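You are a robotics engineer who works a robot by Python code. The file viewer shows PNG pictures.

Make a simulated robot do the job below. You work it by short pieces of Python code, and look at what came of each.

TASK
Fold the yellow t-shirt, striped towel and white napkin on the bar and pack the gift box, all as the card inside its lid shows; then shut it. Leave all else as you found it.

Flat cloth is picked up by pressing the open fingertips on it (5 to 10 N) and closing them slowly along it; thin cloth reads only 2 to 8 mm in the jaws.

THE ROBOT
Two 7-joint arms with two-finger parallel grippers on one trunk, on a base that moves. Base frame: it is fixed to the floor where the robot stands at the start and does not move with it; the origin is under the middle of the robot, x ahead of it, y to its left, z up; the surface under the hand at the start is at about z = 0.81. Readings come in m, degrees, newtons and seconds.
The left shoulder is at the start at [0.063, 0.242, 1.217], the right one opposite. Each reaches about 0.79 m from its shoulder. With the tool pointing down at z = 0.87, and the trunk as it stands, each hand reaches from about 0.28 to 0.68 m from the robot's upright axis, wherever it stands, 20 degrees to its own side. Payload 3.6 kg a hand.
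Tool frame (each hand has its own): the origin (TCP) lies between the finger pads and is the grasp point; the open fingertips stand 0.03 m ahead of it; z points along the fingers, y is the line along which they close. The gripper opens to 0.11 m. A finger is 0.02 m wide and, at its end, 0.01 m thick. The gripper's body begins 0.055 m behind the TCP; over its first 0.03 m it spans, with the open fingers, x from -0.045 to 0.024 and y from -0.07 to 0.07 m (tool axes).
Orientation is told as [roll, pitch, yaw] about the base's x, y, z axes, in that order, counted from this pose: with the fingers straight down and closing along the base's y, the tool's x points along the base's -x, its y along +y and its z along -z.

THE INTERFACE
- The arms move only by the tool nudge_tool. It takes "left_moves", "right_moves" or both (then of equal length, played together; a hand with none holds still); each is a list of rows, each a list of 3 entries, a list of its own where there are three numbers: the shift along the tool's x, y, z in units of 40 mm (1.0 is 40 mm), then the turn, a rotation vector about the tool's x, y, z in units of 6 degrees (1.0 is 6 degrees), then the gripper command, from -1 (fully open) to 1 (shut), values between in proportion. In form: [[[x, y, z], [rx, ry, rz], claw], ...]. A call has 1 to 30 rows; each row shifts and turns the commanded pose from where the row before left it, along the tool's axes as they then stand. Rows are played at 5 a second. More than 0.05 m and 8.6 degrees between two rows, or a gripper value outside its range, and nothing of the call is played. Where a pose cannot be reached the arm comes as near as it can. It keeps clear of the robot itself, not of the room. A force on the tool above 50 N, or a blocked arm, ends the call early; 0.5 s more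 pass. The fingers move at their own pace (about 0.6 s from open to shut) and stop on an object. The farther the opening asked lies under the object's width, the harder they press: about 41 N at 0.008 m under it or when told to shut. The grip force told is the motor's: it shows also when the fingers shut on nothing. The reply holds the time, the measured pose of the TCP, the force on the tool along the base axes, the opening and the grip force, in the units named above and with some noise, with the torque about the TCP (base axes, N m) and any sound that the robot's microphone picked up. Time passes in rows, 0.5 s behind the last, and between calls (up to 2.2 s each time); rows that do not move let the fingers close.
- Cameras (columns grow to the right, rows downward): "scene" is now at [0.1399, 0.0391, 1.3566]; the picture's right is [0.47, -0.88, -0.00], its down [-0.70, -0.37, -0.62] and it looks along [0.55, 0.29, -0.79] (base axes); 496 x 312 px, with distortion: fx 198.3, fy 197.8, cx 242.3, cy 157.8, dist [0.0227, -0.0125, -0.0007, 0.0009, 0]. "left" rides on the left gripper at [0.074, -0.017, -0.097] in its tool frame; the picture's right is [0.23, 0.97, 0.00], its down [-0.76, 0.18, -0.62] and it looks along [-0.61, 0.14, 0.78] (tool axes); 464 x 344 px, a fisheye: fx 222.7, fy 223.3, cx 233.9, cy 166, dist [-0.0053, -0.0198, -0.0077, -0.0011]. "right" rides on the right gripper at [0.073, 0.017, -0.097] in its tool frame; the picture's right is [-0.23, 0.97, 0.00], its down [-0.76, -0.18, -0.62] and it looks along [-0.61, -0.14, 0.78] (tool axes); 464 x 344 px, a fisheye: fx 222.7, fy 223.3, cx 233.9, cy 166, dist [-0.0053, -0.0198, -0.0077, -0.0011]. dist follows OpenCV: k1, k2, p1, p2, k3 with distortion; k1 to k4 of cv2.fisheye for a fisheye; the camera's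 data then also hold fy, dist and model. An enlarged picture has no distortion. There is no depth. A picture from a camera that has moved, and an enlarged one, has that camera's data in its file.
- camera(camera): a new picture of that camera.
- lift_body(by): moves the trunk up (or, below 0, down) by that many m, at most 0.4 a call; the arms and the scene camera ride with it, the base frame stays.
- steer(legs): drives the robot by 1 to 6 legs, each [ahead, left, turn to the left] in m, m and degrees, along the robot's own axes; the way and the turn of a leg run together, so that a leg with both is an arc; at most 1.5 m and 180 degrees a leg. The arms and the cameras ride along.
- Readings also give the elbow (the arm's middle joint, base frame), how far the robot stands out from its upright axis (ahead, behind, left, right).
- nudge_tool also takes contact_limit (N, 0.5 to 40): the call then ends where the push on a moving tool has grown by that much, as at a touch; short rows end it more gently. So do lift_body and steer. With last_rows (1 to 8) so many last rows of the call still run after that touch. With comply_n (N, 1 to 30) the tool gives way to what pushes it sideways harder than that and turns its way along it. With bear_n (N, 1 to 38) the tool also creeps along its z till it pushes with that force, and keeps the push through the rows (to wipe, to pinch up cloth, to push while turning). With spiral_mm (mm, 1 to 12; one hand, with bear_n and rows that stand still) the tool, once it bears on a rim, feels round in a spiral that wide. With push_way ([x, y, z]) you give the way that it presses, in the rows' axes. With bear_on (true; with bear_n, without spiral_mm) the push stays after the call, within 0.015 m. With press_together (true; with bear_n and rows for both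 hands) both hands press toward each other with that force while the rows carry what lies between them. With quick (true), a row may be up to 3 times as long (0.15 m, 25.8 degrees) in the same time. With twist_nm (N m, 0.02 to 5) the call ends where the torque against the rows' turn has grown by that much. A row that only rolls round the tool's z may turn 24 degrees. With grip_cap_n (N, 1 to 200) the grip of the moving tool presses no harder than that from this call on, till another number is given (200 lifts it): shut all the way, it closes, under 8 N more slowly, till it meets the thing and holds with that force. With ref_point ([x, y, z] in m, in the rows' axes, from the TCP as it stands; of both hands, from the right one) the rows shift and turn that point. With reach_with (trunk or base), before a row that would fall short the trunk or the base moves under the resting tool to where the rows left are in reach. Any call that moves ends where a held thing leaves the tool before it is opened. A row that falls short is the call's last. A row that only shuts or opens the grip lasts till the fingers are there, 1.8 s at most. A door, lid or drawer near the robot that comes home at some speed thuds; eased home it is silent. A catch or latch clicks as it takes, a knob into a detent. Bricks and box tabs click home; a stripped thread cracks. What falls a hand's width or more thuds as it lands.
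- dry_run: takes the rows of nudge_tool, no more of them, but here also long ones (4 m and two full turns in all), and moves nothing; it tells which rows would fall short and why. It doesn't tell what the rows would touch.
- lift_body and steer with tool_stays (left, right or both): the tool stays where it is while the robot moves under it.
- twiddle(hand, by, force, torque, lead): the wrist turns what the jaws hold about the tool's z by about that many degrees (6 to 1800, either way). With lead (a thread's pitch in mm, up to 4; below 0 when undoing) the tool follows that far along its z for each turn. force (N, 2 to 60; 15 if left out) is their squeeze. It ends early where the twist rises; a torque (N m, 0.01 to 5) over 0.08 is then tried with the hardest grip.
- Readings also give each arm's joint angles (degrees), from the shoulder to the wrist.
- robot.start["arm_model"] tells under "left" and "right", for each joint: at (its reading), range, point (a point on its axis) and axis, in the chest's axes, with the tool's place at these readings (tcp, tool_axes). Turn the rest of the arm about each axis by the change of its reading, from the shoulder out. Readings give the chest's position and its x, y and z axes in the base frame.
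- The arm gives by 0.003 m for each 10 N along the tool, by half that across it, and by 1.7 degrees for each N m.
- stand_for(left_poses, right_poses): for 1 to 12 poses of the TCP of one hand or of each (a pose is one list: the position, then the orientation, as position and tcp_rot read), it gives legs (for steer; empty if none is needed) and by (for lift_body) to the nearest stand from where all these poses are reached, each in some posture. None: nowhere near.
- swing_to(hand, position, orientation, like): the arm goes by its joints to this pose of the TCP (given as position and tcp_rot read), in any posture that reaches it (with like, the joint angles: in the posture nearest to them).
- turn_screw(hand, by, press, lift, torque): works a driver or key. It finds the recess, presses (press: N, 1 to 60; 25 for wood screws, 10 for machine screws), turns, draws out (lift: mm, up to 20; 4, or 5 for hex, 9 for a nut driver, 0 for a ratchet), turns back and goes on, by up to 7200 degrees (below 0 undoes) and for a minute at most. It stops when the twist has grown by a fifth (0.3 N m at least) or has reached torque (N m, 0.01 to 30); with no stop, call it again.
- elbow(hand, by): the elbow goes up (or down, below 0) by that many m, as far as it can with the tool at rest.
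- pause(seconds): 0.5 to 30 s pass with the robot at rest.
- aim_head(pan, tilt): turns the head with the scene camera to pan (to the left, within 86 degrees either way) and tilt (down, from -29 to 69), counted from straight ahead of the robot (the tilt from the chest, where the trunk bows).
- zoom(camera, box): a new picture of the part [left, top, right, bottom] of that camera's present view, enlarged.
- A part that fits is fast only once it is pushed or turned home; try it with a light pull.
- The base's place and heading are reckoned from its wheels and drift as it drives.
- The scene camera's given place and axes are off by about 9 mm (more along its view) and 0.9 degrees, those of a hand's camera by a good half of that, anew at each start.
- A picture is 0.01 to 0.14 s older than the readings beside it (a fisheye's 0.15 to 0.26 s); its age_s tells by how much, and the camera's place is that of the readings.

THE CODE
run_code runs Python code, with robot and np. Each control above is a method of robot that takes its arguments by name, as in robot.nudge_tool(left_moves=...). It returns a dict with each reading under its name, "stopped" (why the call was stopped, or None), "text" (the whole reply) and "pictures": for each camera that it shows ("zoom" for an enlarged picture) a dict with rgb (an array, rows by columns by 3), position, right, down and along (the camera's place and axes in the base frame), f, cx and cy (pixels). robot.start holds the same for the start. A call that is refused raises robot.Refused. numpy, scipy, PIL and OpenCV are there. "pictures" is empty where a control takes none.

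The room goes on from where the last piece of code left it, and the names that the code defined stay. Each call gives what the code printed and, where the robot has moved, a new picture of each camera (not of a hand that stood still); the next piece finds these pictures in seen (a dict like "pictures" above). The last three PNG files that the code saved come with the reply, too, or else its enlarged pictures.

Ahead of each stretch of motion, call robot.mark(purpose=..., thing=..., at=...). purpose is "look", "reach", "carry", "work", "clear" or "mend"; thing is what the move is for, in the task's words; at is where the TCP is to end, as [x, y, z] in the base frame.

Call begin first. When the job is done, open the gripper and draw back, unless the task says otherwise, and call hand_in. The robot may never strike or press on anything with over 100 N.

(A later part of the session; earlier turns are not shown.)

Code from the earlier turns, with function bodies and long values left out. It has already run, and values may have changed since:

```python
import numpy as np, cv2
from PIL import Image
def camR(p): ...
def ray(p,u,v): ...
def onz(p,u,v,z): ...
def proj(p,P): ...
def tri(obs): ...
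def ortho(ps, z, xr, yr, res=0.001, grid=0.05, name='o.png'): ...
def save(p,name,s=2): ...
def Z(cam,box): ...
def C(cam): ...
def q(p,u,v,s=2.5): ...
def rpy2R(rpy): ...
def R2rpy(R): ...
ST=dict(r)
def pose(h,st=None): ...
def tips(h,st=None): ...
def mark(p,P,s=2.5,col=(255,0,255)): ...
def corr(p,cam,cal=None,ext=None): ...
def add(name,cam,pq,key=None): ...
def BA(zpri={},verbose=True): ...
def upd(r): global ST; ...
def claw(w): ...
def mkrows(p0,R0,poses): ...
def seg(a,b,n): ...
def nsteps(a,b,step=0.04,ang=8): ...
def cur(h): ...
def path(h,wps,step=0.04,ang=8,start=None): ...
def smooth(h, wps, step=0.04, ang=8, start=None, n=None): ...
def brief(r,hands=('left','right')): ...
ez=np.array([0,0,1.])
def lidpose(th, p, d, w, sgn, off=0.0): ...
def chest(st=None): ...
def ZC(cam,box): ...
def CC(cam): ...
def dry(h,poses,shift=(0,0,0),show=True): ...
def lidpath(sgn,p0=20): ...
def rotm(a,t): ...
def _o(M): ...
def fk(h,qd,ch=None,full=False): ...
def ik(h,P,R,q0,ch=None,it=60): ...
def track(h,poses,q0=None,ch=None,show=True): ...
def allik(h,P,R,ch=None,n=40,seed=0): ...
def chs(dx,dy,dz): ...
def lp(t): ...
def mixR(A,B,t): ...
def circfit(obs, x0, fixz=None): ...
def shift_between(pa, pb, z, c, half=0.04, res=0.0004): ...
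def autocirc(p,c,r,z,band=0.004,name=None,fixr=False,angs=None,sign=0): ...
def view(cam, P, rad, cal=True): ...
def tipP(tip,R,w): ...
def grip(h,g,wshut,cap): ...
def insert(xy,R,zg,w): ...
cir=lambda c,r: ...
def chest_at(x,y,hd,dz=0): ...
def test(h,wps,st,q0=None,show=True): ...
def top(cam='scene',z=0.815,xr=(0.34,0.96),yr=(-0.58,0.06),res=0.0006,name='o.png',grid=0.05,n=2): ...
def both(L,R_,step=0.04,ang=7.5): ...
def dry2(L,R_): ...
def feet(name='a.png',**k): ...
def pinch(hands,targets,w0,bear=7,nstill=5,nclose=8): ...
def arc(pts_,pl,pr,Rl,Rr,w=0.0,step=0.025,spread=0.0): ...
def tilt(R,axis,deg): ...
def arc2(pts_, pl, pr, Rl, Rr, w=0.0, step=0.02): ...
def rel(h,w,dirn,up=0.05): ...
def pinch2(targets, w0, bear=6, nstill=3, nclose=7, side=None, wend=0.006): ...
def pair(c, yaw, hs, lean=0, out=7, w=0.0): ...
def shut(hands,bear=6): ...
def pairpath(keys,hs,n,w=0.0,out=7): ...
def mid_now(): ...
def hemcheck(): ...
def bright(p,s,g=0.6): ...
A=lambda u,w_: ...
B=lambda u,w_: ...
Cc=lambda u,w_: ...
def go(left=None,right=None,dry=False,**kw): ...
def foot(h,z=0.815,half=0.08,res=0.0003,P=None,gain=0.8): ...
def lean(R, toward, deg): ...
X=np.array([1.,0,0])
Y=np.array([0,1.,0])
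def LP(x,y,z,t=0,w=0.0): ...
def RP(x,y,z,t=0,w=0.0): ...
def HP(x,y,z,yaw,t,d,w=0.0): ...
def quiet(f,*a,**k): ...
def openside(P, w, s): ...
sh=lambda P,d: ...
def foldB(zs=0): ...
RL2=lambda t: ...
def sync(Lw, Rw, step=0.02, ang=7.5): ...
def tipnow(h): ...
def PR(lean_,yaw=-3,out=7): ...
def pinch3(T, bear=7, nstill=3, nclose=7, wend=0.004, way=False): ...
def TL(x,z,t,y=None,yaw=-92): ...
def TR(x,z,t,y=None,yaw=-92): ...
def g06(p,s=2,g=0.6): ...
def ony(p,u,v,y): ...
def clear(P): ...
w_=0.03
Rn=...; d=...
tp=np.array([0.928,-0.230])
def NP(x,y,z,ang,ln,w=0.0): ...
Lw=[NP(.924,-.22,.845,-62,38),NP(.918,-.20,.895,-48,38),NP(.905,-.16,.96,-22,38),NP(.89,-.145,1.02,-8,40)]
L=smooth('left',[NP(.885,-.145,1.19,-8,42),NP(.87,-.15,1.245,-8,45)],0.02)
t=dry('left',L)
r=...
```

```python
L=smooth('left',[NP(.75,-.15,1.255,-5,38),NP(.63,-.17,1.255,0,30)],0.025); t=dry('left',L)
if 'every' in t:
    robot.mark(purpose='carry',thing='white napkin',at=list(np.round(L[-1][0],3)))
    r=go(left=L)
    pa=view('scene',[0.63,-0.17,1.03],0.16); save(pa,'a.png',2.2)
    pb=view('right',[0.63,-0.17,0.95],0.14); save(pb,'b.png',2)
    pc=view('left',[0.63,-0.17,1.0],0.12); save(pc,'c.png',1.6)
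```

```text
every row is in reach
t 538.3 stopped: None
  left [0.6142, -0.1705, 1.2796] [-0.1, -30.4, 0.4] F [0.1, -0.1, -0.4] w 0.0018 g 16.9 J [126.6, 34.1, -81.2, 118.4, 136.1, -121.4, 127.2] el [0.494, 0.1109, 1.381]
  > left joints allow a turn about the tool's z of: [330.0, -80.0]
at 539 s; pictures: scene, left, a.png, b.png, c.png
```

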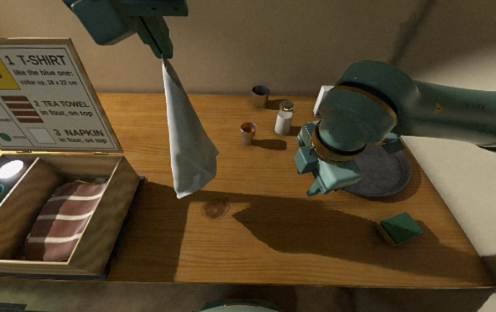

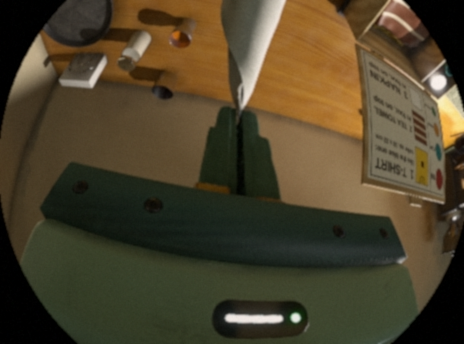

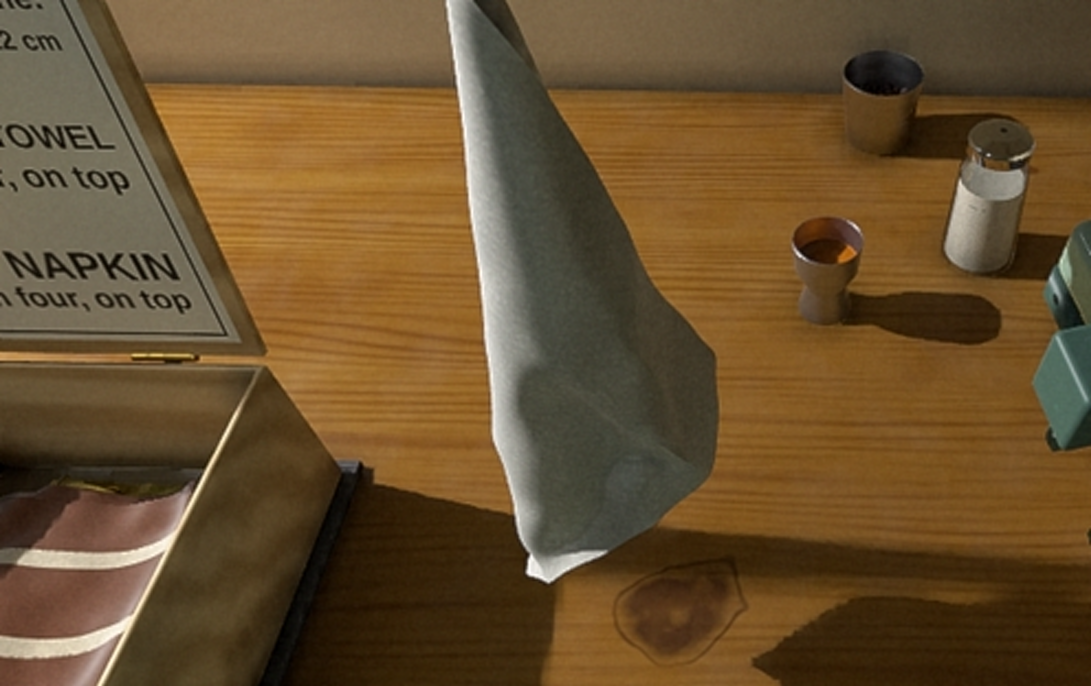

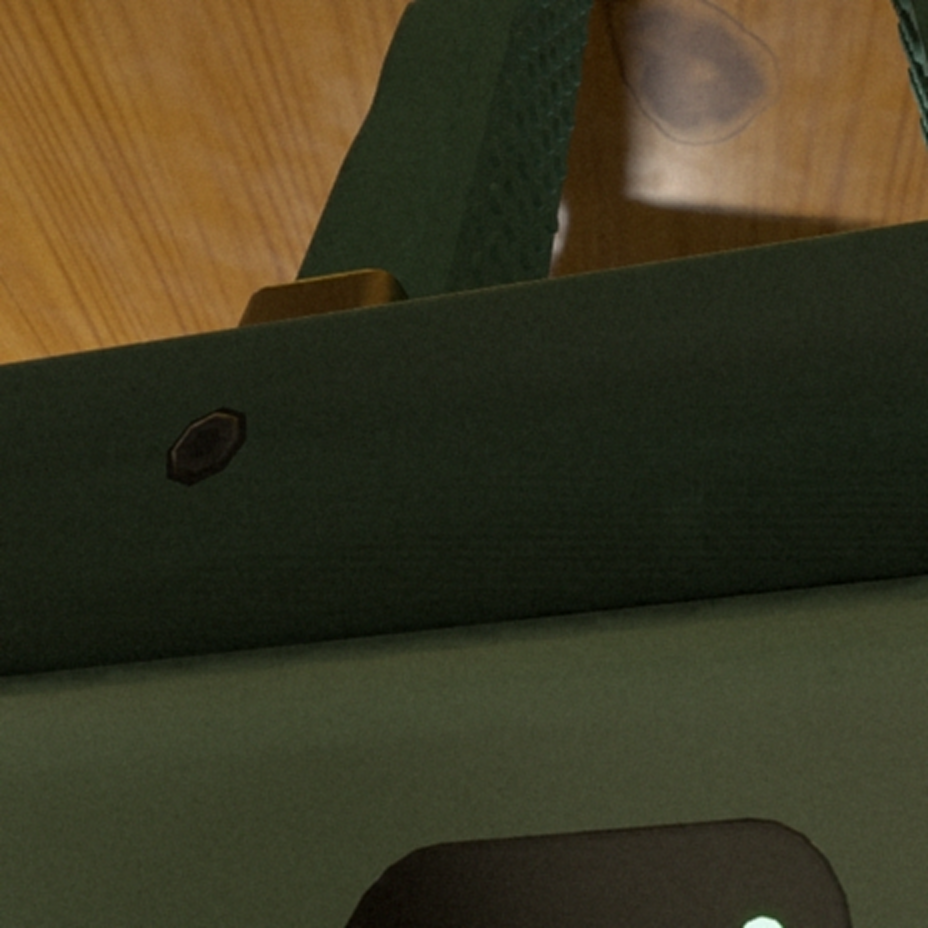

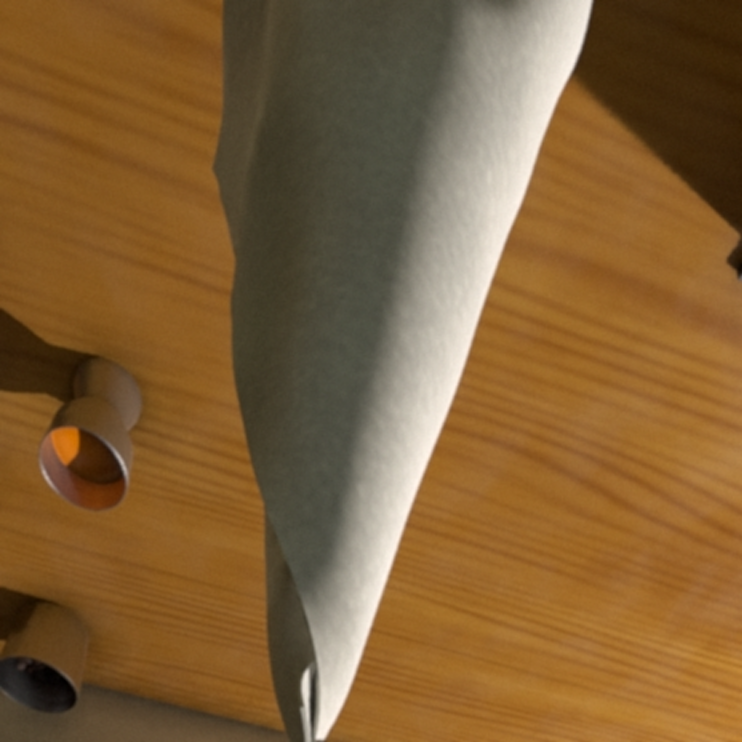

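```python
for pt in(85,75,60):
    Rg=lean(rpy2R([0,0,90]),Y,pt)
    R_=smooth('right',[tipP([.59,-.40,1.02],lean(rpy2R([0,0,98]),Y,pt/2),0.05),tipP([.64,-.335,1.0],Rg,0.05)],0.03); t=dry('right',R_+[tipP([.64,-.23,1.0],Rg,0.05)])
    if 'every' in t: break
if 'every' in t:
    robot.mark(purpose='reach',thing='white napkin',at=[0.64,-0.26,1.0])
    r=go(right=R_)
    pa=view('scene',[0.64,-0.2,0.99],0.12); save(pa,'a.png',2.2)
    pb=view('right',[0.64,-0.19,1.0],0.15); save(pb,'b.png',2)
```

```text
every row is in reach
t 544.4 stopped: None
  right [0.6408, -0.3651, 1.0027] [0.0, -85.4, 90.1] F [1.1, 0.9, 1.5] w 0.05 g 0.0 J [31.3, 35.6, -36.1, 95.6, -75.3, 69.5, 80.8] el [0.3851, -0.69, 1.0089]
  > right joints allow a turn about the tool's z of: [160.0, -250.0]
at 545 s; pictures: scene, right, a.png, b.png
```

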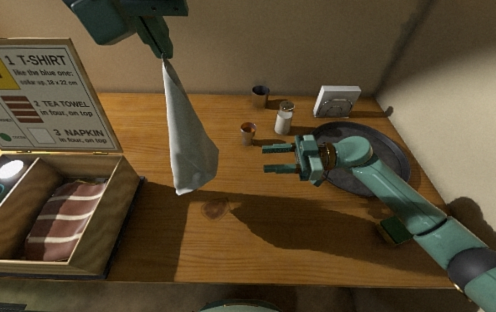

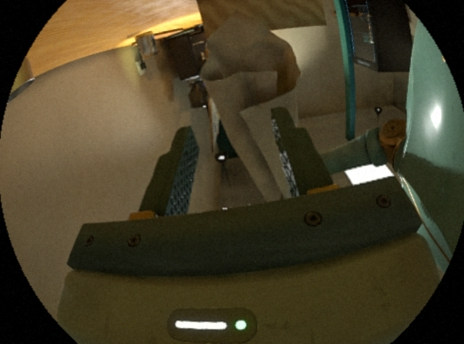

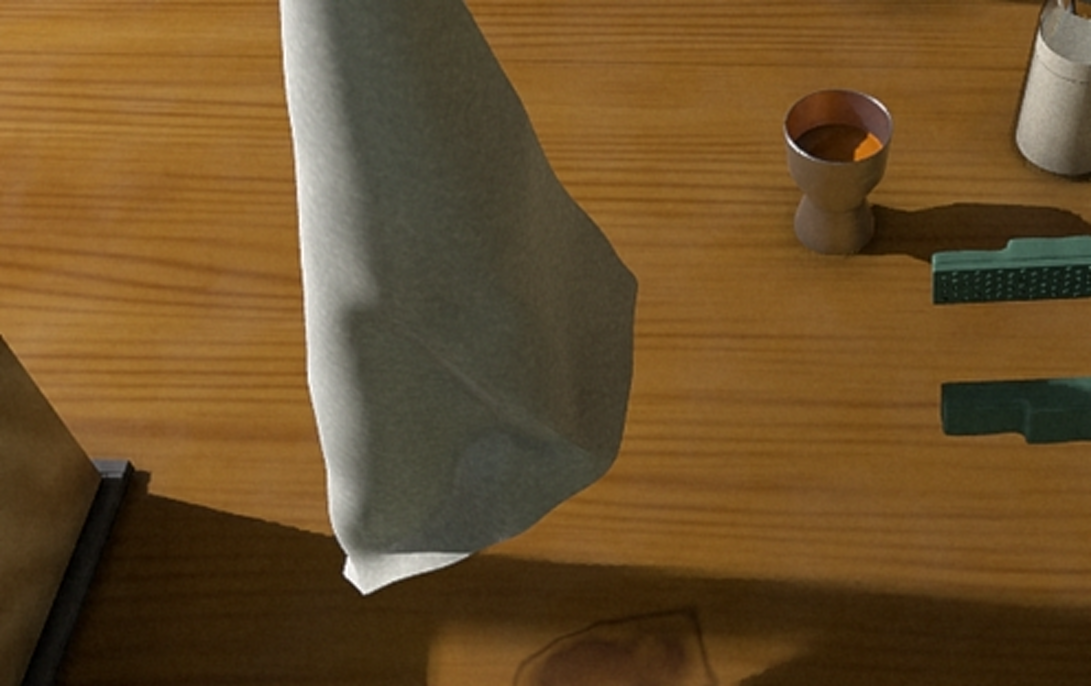

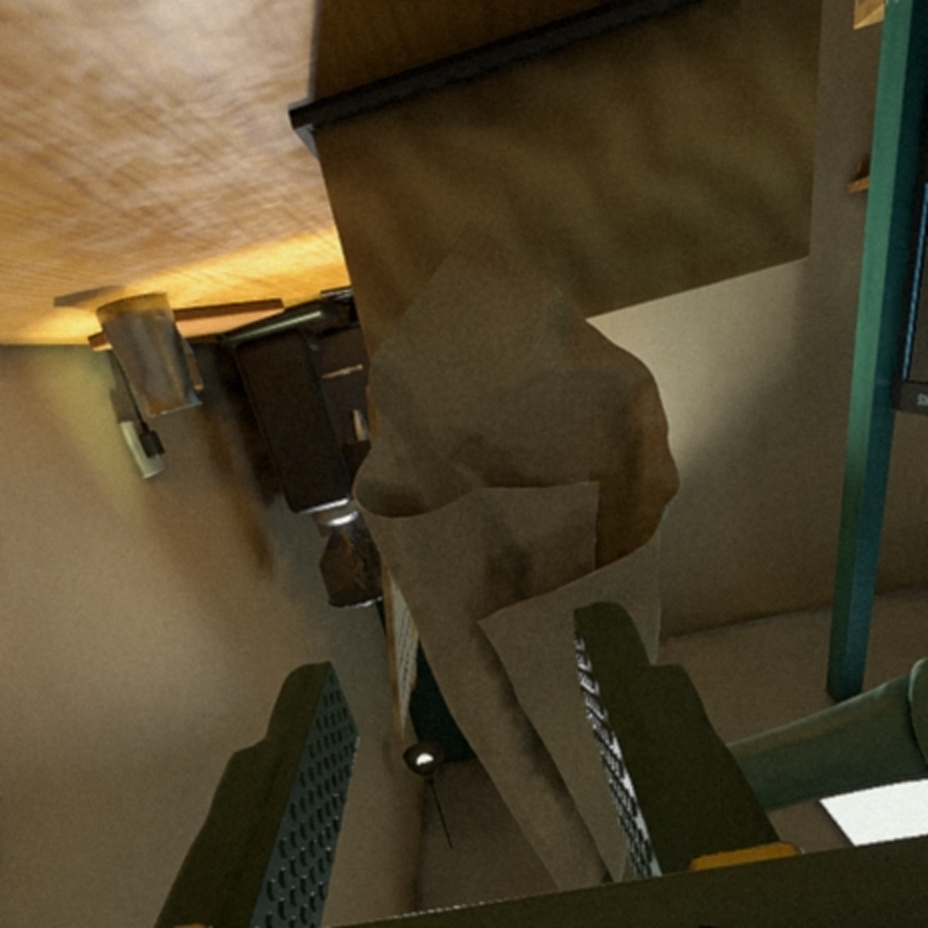

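```python
Cn=tri([q(pa,637,283,2.2),q(pb,480,622,2)]); print('corner',Cn)
def best(pa_,uva,pb_,line):
    c=[(tri([q(pa_,*uva,2.2),q(pb_,*(np.array(a)*(1-s)+np.array(b)*s),2)])) for a,b in zip(line[:-1],line[1:]) for s in np.linspace(0,1,20)]
    return min(c,key=lambda x:x[1][0])
print('up edge',best(pa,(555,175),pb,[(480,622),(520,710),(565,795),(605,880)]))
print('low edge',best(pa,(630,390),pb,[(480,622),(570,583),(655,540),(678,485)]),best(pa,(610,468),pb,[(480,622),(570,583),(655,540),(678,485),(660,390)]))
print('bottom',tri([q(pa,364,594,2.2),q(pb,475,220,2)]),tipnow('left'))
```

```text
corner (array([ 0.6394, -0.2304,  1.0274]), [0.0011, 0.0011])
up edge (array([ 0.6304, -0.2106,  1.087 ]), [0.0, 0.0])
low edge (array([ 0.5982, -0.23  ,  1.0192]), [0.0002, 0.0002]) (array([ 0.573 , -0.2246,  1.0111]), [0.0, 0.0])
bottom (array([ 0.6024, -0.1118,  0.8975]), [0.0139, 0.0139]) [ 0.6297 -0.1701  1.2542]
at 545 s; pictures: none, as the robot has not moved
```

```python
L=smooth('left',[NP(.65,-.175,1.25,-45,30),NP(.67,-.18,1.245,-90,30)],0.025,7); t=dry('left',L)
if 'every' in t:
    robot.mark(purpose='work',thing='white napkin',at=list(np.round(L[-1][0],3)))
    r=go(left=L); robot.pause(seconds=0.6)
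    pa=view('scene',[0.64,-0.2,1.0],0.12); save(pa,'a.png',2.2)
    pb=view('right',[0.63,-0.19,1.01],0.12); Image.fromarray(g06(pb,2,0.7)).save('b.png')
```

```text
every row is in reach
t 547.8 stopped: None
  left [0.6697, -0.1652, 1.2713] [0.0, -30.0, -90.2] F [0.0, 0.9, -0.5] w 0.0018 g 16.5 J [93.9, 31.3, -47.5, 92.1, 152.2, -131.5, 25.4] el [0.5379, 0.1029, 1.246]
  > left joints allow a turn about the tool's z of: [220.0, -180.0]
at 549 s; pictures: scene, left, a.png, b.png
```

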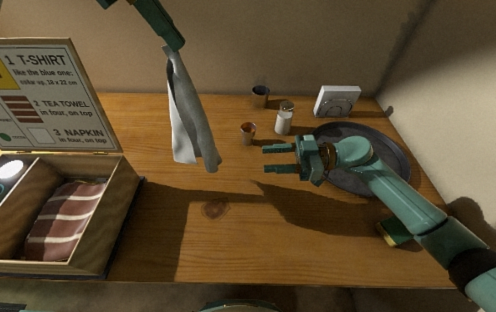

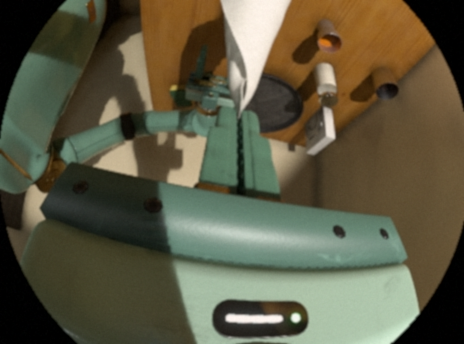

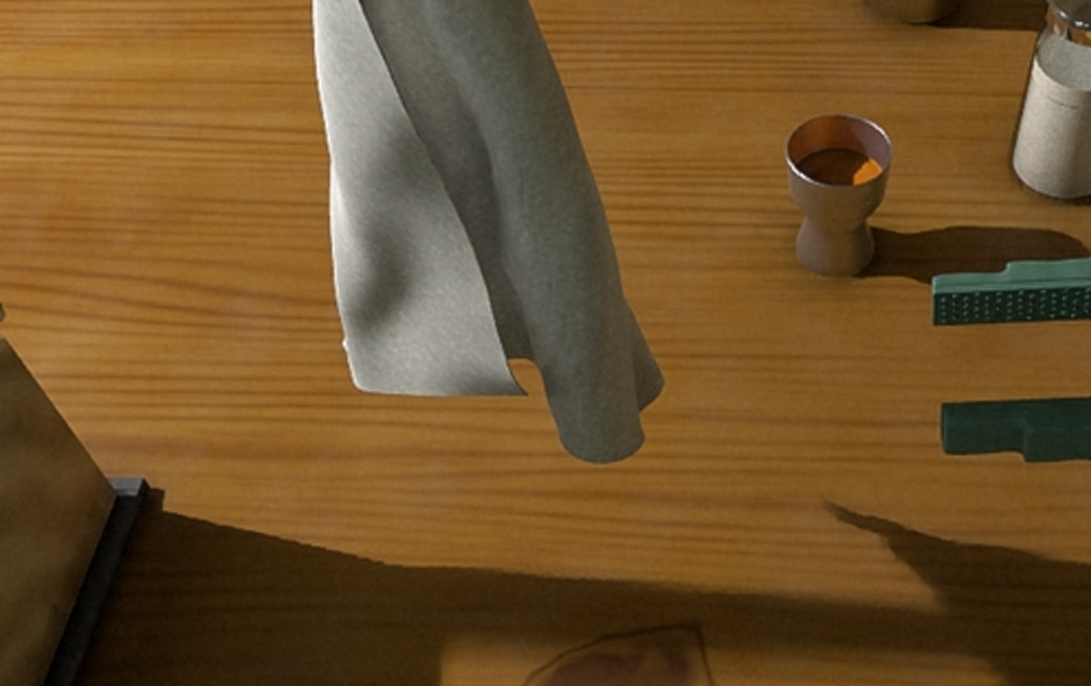

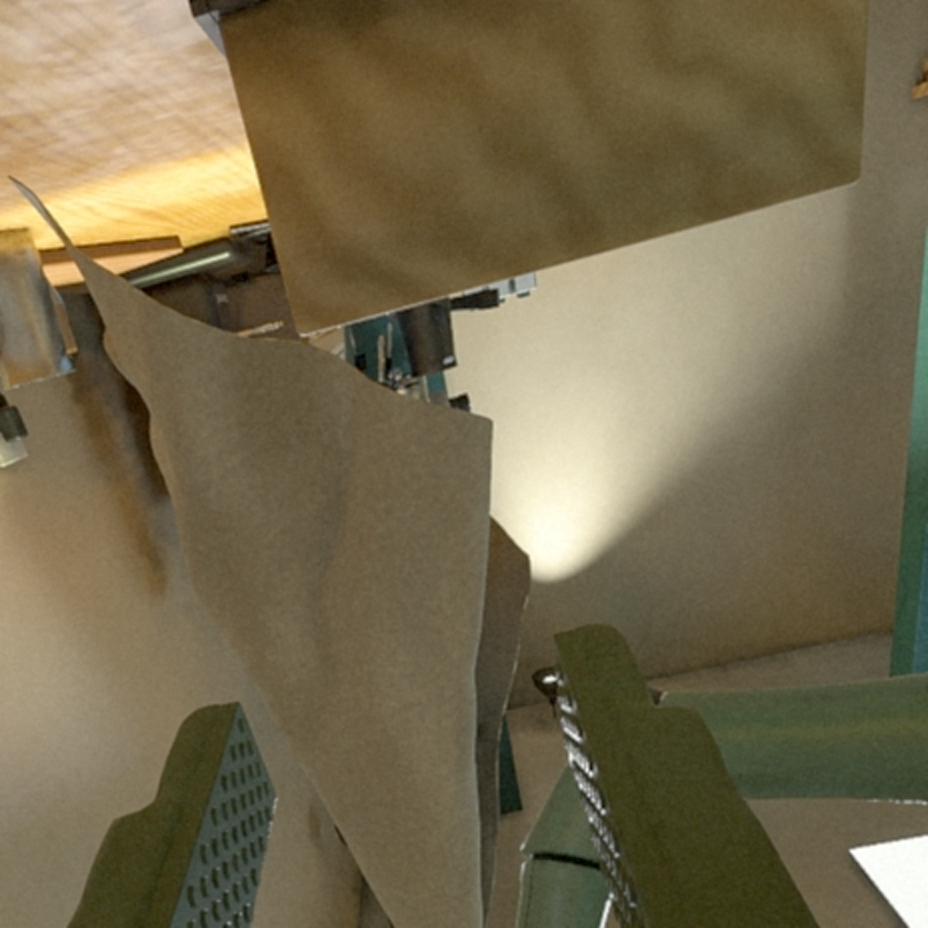

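```python
pa=view('scene',[0.62,-0.19,1.02],0.07); save(pa,'a.png',2)
pb=view('right',[0.62,-0.19,1.03],0.06); Image.fromarray(g06(pb,2,0.7)).save('b.png')
```

```text
at 549 s; pictures: a.png, b.png
```

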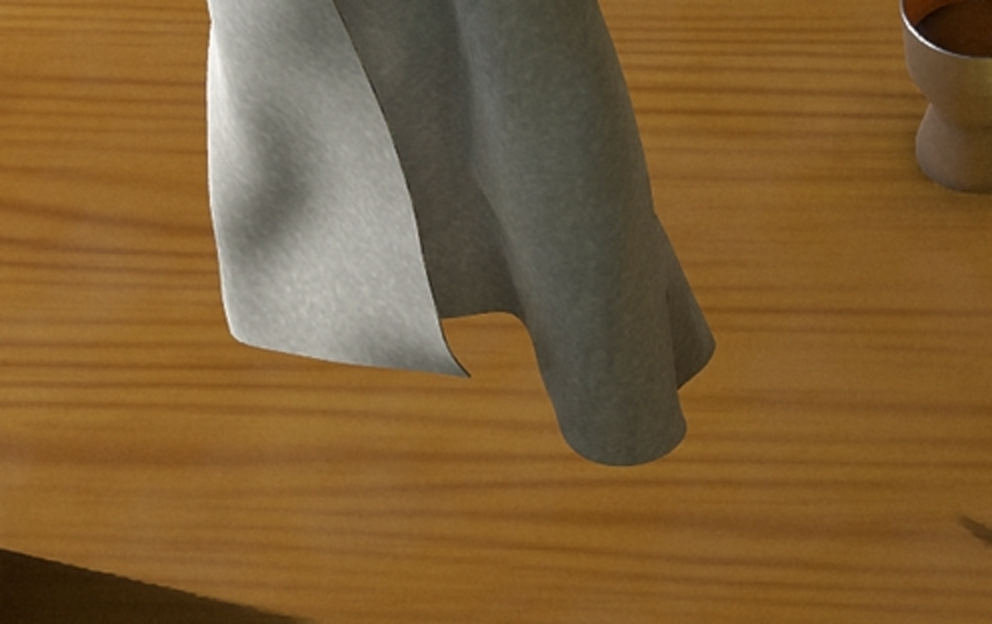

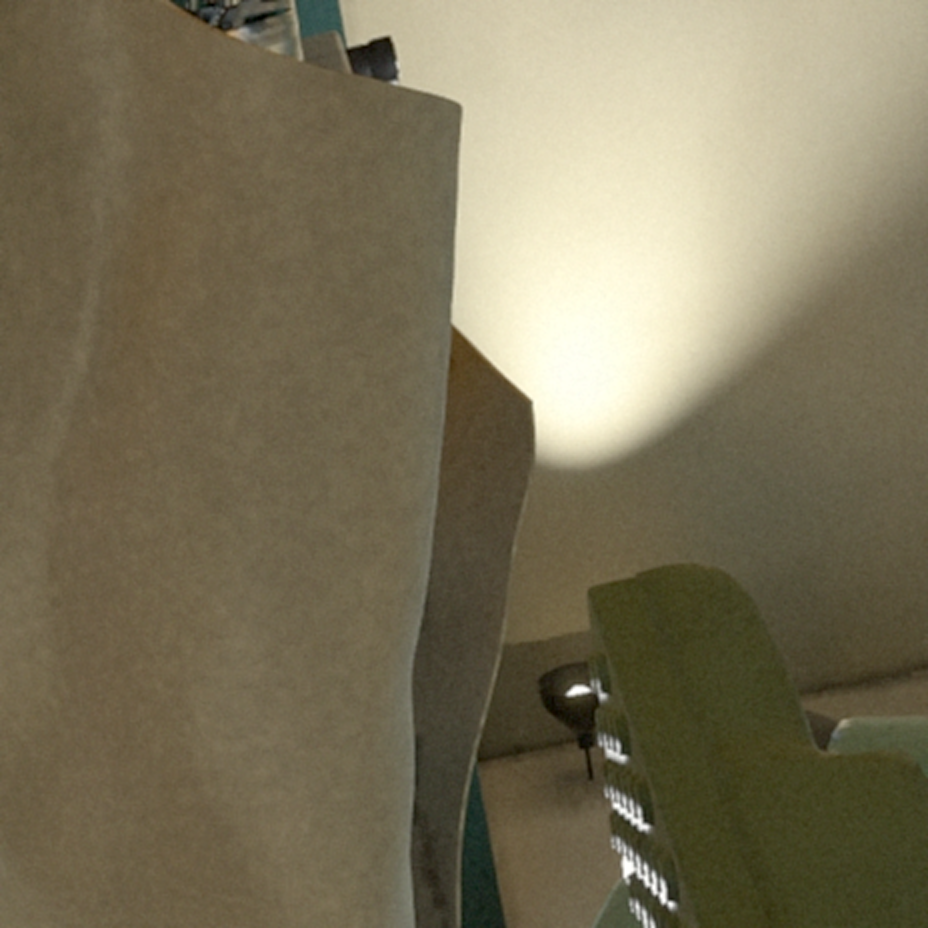

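```python
def best(pa_,uva,sa,pb_,line,sb=2):
    c=[(tri([q(pa_,*uva,sa),q(pb_,*(np.array(a)*(1-s)+np.array(b)*s),sb)])) for a,b in zip(line[:-1],line[1:]) for s in np.linspace(0,1,30)]
    return min(c,key=lambda x:x[1][0])
ol=[(452,323),(533,402),(534,460),(515,560),(497,680),(465,820),(460,925)]
for uv in[(469,377),(441,320),(415,210),(380,105),(235,338)]: print(uv,best(pa,uv,2,pb,ol))
print('tip',tri([q(pa,469,377,2),q(pb,533,402,2)]),tri([q(pa,469,377,2),q(pb,534,460,2)]))
print('roll',tri([q(pa,625,465,2),q(pb,461,105,2)]))
print(tipnow('left'),tipnow('right'))
```

```text
(469, 377) (array([ 0.611 , -0.1809,  1.0106]), [0.0023, 0.0023])
(441, 320) (array([ 0.6085, -0.1782,  1.0316]), [0.0, 0.0])
(415, 210) (array([ 0.6172, -0.1763,  1.0592]), [0.0001, 0.0001])
(380, 105) (array([ 0.6255, -0.1722,  1.0829]), [0.0001, 0.0001])
(235, 338) (array([ 0.613 , -0.1284,  1.02  ]), [0.0007, 0.0007])
tip (array([ 0.6051, -0.183 ,  1.0186]), [0.0023, 0.0023]) (array([ 0.6041, -0.1845,  1.0244]), [0.005, 0.005])
roll (array([ 0.6101, -0.2134,  0.9757]), [0.0025, 0.0025])
[ 0.6696 -0.1802  1.2453] [ 0.6403 -0.3356  1.0002]
at 549 s; pictures: none, as the robot has not moved
```

```python
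Rg=tilt(lean(rpy2R([0,0,90]),Y,82),ez,-40); dg=Rg[:,2]; tg=np.array([0.612,-0.161,1.037])
R_=smooth('right',[tipP([.575,-.27,1.03],tilt(lean(rpy2R([0,0,90]),Y,83),ez,-25),0.035),tipP(tg-dg*0.055,Rg,0.026)],0.025); t=dry('right',R_+[tipP(tg,Rg,0.026)])
if 'every' in t:
    robot.mark(purpose='reach',thing='white napkin',at=list(np.round(tg-dg*0.03,3)))
    r=go(right=R_)
    pa=view('scene',[0.61,-0.185,1.03],0.06); save(pa,'a.png',2)
    pb=view('right',[0.61,-0.18,1.035],0.05); Image.fromarray(g06(pb,2,0.7)).save('b.png')
```

```text
right hand would fall short: row 8, 9 (row 8: joint 5 at its end (1 is at the shoulder); short by 0.024 m and 4.0 degrees; another posture of the arm reaches the last pose; with reach_with the robot looks for a place from which the rows are in reach)
at 549 s; pictures: scene
```

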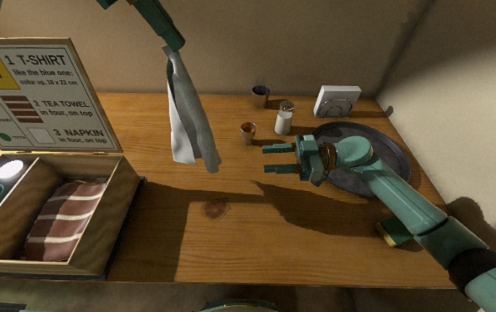

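```python
for az,pt in[(-40,70),(-40,60),(-40,95),(-32,82),(-32,70),(-32,60),(-25,82),(-25,70)]:
    Rg=tilt(lean(rpy2R([0,0,90]),Y,pt),ez,az); dg=Rg[:,2]
    R_=smooth('right',[tipP([.585,-.27,1.035],tilt(lean(rpy2R([0,0,90]),Y,(pt+85)/2),ez,az*.6),0.035),tipP(tg-dg*0.055,Rg,0.026)],0.025); t=dry('right',R_+[tipP(tg,Rg,0.026)],show=False); print(az,pt,t[:140])
```

```text
-40 70 right hand would fall short: row 7, 8, 9 (row 7: joint 5 at its end (1 is at the shoulder); short by 0.024 m and 5.0 degrees; another postur
-40 60 right hand would fall short: row 7, 8, 9, 10 (row 7: joint 5, 7 at its end (1 is at the shoulder); short by 0.014 m and 3.0 degrees; another
-40 95 every row is in reach
-32 82 right hand would fall short: row 9 (row 9: the arm would meet the robot's body; short by 0.009 m and 0.0 degrees; another posture of the arm
-32 70 right hand would fall short: row 8, 9 (row 8: joint 5 at its end (1 is at the shoulder); short by 0.024 m and 4.0 degrees; another posture o
-32 60 right hand would fall short: row 7, 8, 9 (row 7: joint 5, 7 at its end (1 is at the shoulder); short by 0.006 m and 1.0 degrees; another pos
-25 82 every row is in reach
-25 70 every row is in reach
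at 549 s; pictures: scene
```

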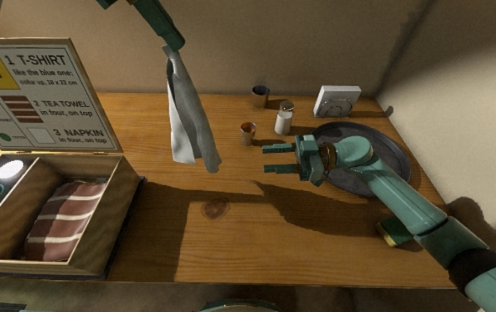

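```python
Rg=tilt(lean(rpy2R([0,0,90]),Y,82),ez,-25); dg=Rg[:,2]; tg=np.array([0.619,-0.162,1.037])
L,R_=sync([NP(.67,-.188,1.245,-98,30),NP(.67,-.195,1.245,-105,30)],[tipP([.595,-.275,1.03],tilt(lean(rpy2R([0,0,90]),Y,83),ez,-15),0.035),tipP(tg-dg*0.06,Rg,0.026)],0.018); t=dry2(L,R_)
if 'every' in t:
    robot.mark(purpose='reach',thing='white napkin',at=list(np.round(tg-dg*0.03,3)))
    r=go(left=L,right=R_)
    pa=view('scene',[0.61,-0.185,1.03],0.06); save(pa,'a.png',2)
    pb=view('right',[0.61,-0.18,1.035],0.05); Image.fromarray(g06(pb,2,0.7)).save('b.png')
```

```text
every row is in reach
t 551.8 stopped: None
  left [0.674, -0.181, 1.2702] [-0.1, -30.0, -104.8] F [-0.2, 1.3, -0.4] w 0.0018 g 16.9 J [95.2, 26.4, -49.3, 84.0, 159.8, -137.9, 15.0] el [0.5482, 0.0779, 1.253]
  right [0.5816, -0.2417, 1.0491] [-0.1, -82.2, 64.9] F [0.2, 0.6, 1.3] w 0.0252 g 0.0 J [17.9, 20.4, -40.4, 128.0, -147.1, 46.9, 152.4] el [0.3351, -0.6129, 0.9502]
  > left joints allow a turn about the tool's z of: [200.0, -180.0]
  > right joints allow a turn about the tool's z of: [50.0, -360.0]
at 552 s; pictures: scene, right, left, a.png, b.png
```

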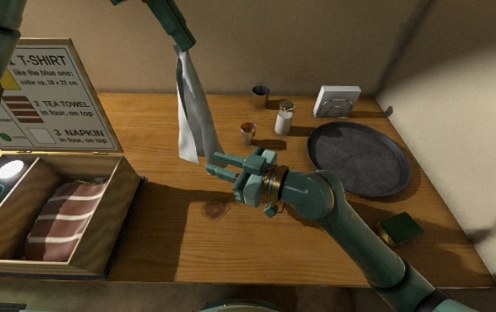

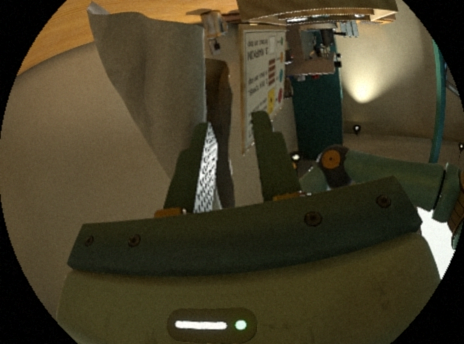

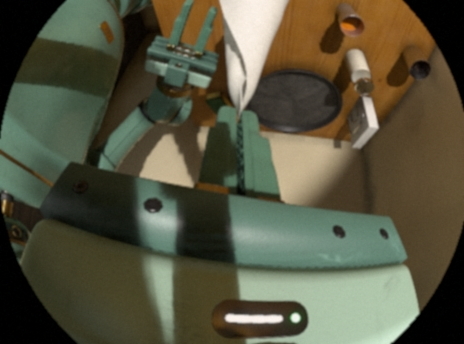

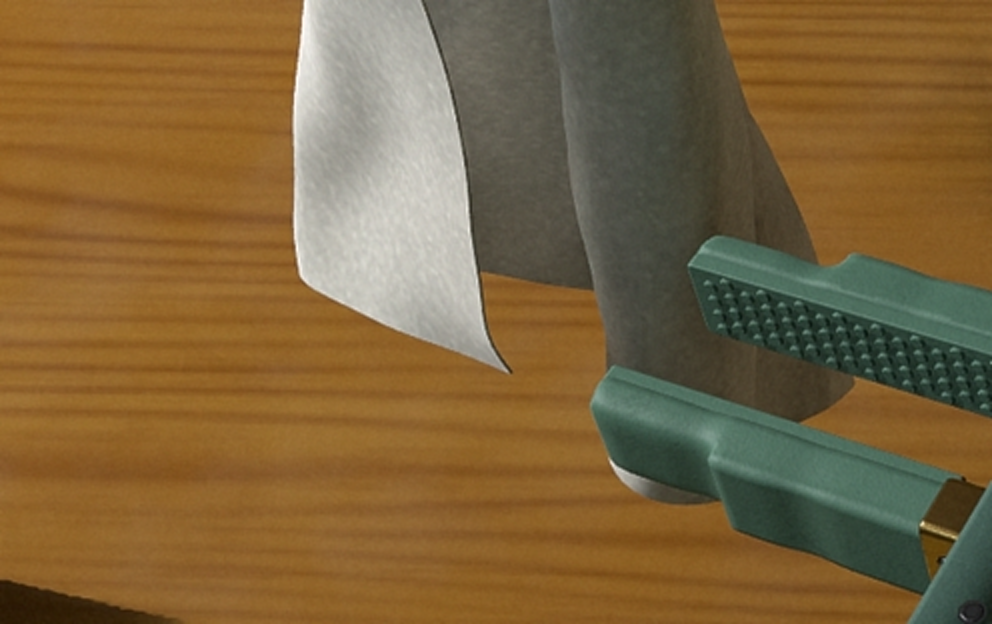

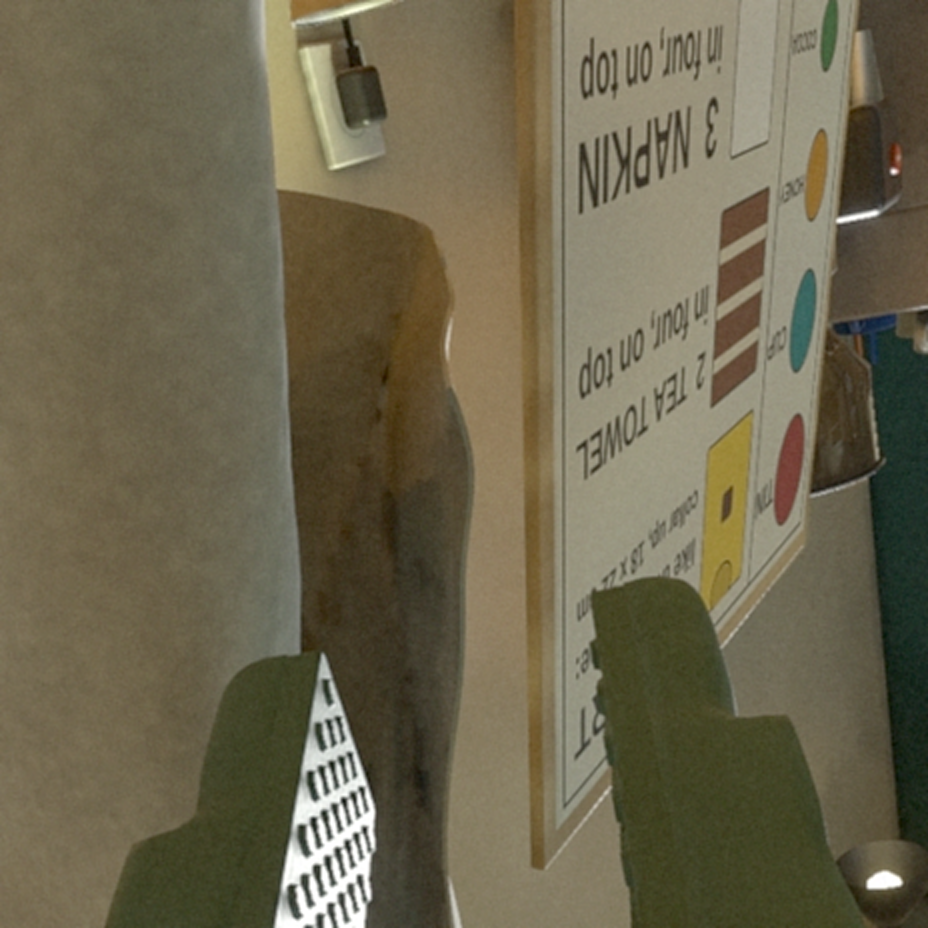

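```python
ol=[(432,228),(452,295),(448,380),(470,450),(466,600),(455,750),(447,925)]
p_,R_t=pose('right')
for uv in[(511,373),(487,330),(473,230),(460,130),(300,275)]:
    X_,e=best(pa,uv,2,pb,ol); print(uv,X_,e,'tool',R_t.T@(X_-p_))
```

```text
(511, 373) [ 0.6059 -0.183   1.0162] [0.0, 0.0] tool [0.024  0.003  0.0674]
(487, 330) [ 0.6087 -0.1795  1.0269] [0.0, 0.0] tool [0.0128 0.002  0.0702]
(473, 230) [ 0.6149 -0.18    1.0506] [0.0001, 0.0001] tool [-0.011  -0.0038  0.0692]
(460, 130) [ 0.6217 -0.1805  1.072 ] [0.0001, 0.0001] tool [-0.0325 -0.0102  0.0686]
(300, 275) [ 0.6309 -0.1354  1.017 ] [0.0, 0.0] tool [0.0159 0.0007 0.1204]
at 552 s; pictures: none, as the robot has not moved
```

```python
b=cur('right'); g1=(b[0]+b[1]@np.array([0.006,0.001,0.06]),b[1],0.026)
R_=seg(b,g1,5)+[g1,(g1[0],g1[1],0.012),(g1[0],g1[1],0.0),(g1[0],g1[1],0.0)]; t=dry('right',R_)
if 'every' in t:
    r=go(right=R_)
    save(view('scene',[0.62,-0.17,1.04],0.06),'a.png',2)
    Image.fromarray(g06(view('right',tipnow('right'),0.05),1.5,0.7)).save('b.png'); print(tipnow('left'),tipnow('right'),np.linalg.norm(tipnow('left')-tipnow('right')))
```

```text
every row is in reach
t 554.9 stopped: None
  right [0.6048, -0.1885, 1.0348] [-1.5, -81.8, 66.3] F [0.3, 0.6, 1.6] w 0.0018 g 41.0 J [19.6, 9.1, -42.1, 117.5, -150.8, 48.1, 146.9] el [0.3469, -0.552, 0.94]
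  > right joints allow a turn about the tool's z of: [40.0, -360.0]
[ 0.6703 -0.1955  1.2442] [ 0.6175 -0.1616  1.0305] 0.22272690926332253
at 555 s; pictures: scene, right, a.png, b.png
```

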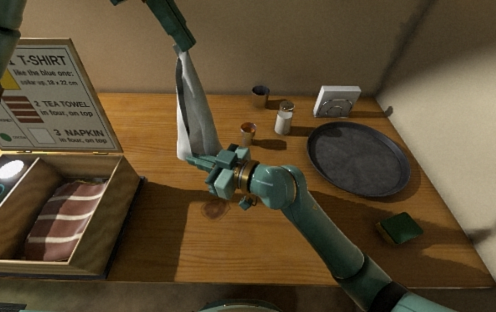

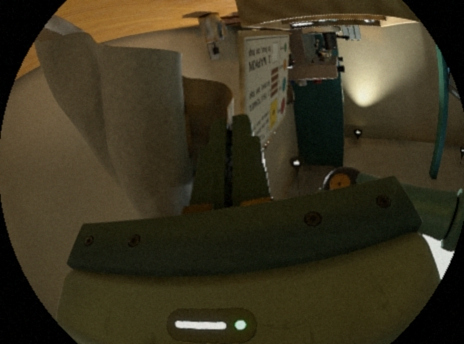

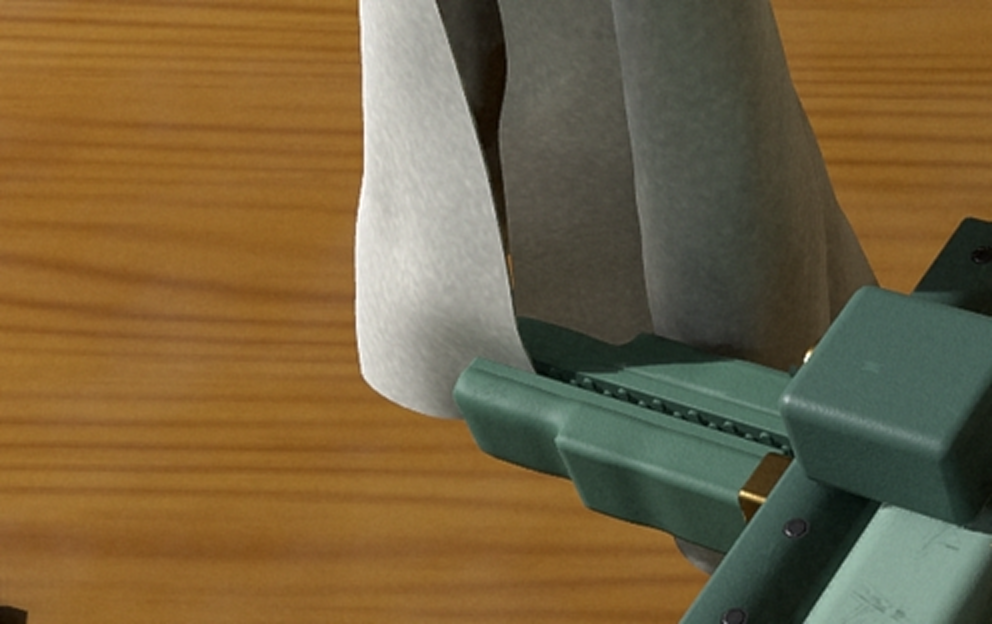

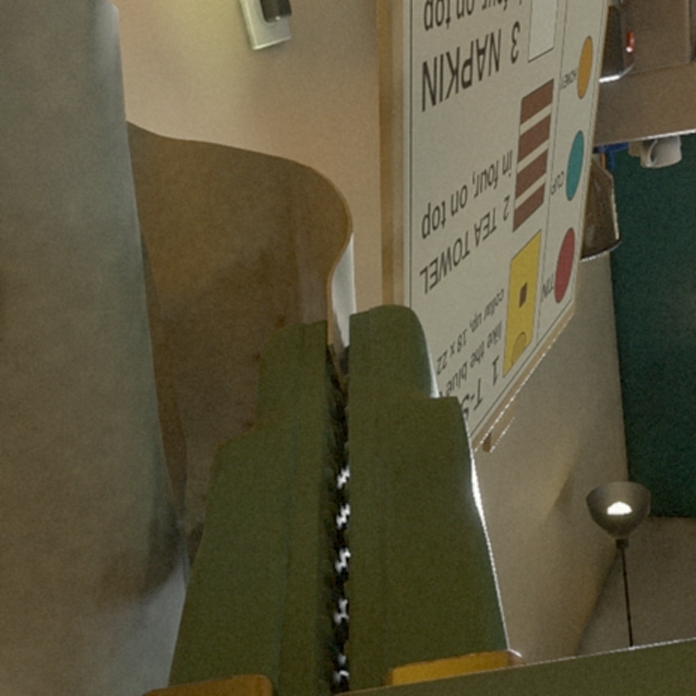

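```python
def RG(x,y,z,az,pt,w=0.0): return tipP([x,y,z],tilt(lean(rpy2R([0,0,90]),Y,pt),ez,az),w)
Lw=[NP(.665,-.185,1.24,-105,30),NP(.645,-.165,1.21,-100,28),NP(.62,-.15,1.15,-90,20)]
Rw=[RG(.60,-.225,1.05,-18,78),RG(.60,-.31,1.085,-5,55),RG(.61,-.36,1.15,0,15)]
L,R_=sync(Lw,Rw,0.022); t=dry2(L,R_)
print(np.round([np.linalg.norm(a[0]+a[1][:,2]*.03-b[0]-b[1][:,2]*.03) for a,b in zip(L,R_)],3))
if 'every' in t:
    robot.mark(purpose='work',thing='white napkin',at=list(np.round(R_[-1][0],3)))
    r=go(left=L,right=R_)
    save(view('scene',[0.62,-0.25,1.03],0.17),'a.png',2.2); save(view('left',[0.62,-0.17,1.1],0.08),'b.png',1.5)
```

```text
every row is in reach
[0.217 0.211 0.207 0.202 0.199 0.197 0.197 0.197 0.197 0.198 0.199 0.202 0.206 0.21 ]
t 559.9 stopped: None
  left [0.6193, -0.1394, 1.1784] [-0.1, -19.9, -90.0] F [-0.2, 0.4, -0.4] w 0.0018 g 17.0 J [85.0, 41.0, -52.5, 112.4, 146.3, -127.8, 28.4] el [0.5091, 0.1469, 1.2069]
  right [0.6109, -0.3675, 1.1785] [-0.1, -15.1, 90.0] F [0.2, 0.9, 0.0] w 0.0018 g 40.9 J [94.3, 32.2, -64.2, 110.0, -122.0, 122.7, 126.8] el [0.5291, -0.6681, 1.2422]
  > left joints allow a turn about the tool's z of: [220.0, -200.0]
  > right joints allow a turn about the tool's z of: [70.0, -300.0]
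at 560 s; pictures: scene, right, left, a.png, b.png
```

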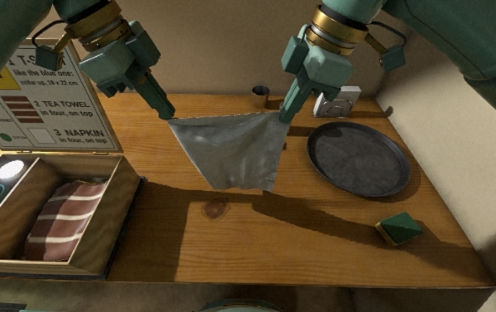

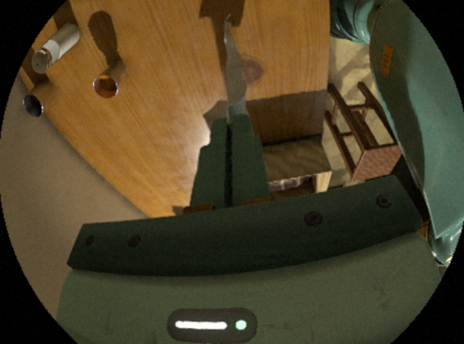

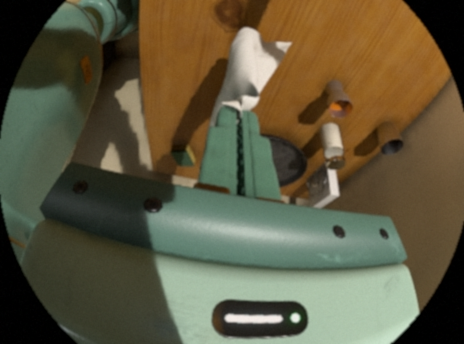

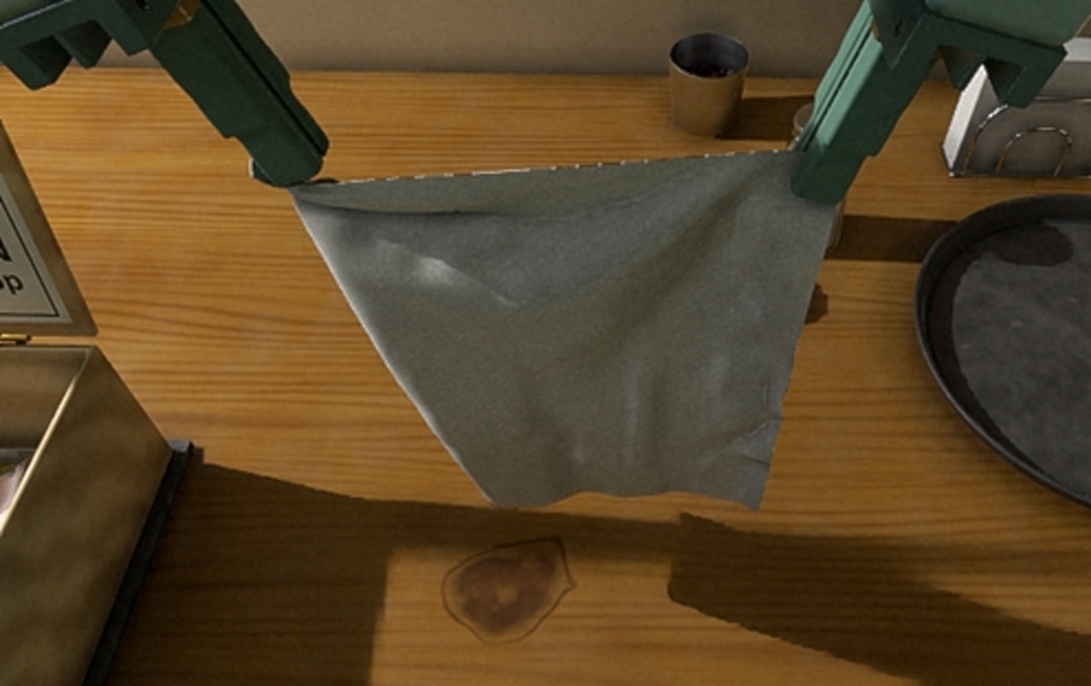

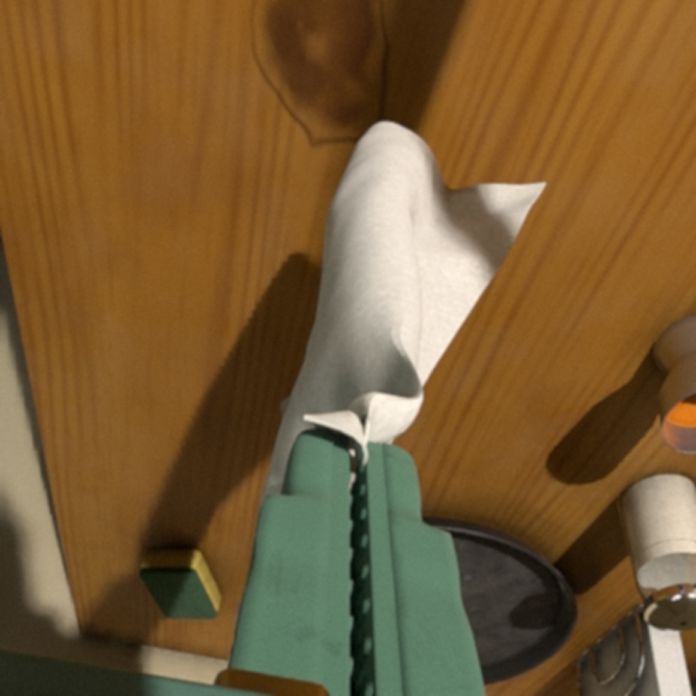

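```python
for ye in(85,70,60,50,40):
    Lw=[NP(.62,-.15,1.14,-30,10),NP(.63,-.15,1.115,20,0),HP(.64,-.15,1.10,ye,0,X)]
    Rw=[RG(.62,-.36,1.14,0,12),RG(.63,-.362,1.115,0,8),RG(.64,-.364,1.10,0,5)]
    L,R_=sync(Lw,Rw,0.022,8); t=dry2(L,R_)
    if 'every' in t: break
print(ye)
if 'every' in t:
    robot.mark(purpose='work',thing='white napkin',at=list(np.round(L[-1][0],3)))
    r=go(left=L,right=R_)
    save(view('scene',[0.64,-0.25,0.98],0.17),'a.png',2.2); save(view('left',[0.64,-0.16,1.03],0.09),'b.png',1.5)
```

```text
every row is in reach
85
t 567.1 stopped: None
  left [0.6407, -0.1494, 1.13] [-0.2, 0.0, 84.8] F [-0.4, -0.3, -0.2] w 0.0018 g 16.6 J [133.9, 28.6, -122.8, 106.5, 143.6, -84.1, 172.9] el [0.4942, 0.0881, 1.4008]
  right [0.6396, -0.3682, 1.1296] [0.3, -5.1, 90.2] F [0.1, 0.4, 0.2] w 0.0018 g 41.3 J [96.3, 28.2, -75.4, 103.3, -127.6, 123.5, 122.1] el [0.539, -0.647, 1.2459]
  > left joints allow a turn about the tool's z of: [360.0, -20.0]
  > right joints allow a turn about the tool's z of: [70.0, -300.0]
at 568 s; pictures: scene, right, left, a.png, b.png
```

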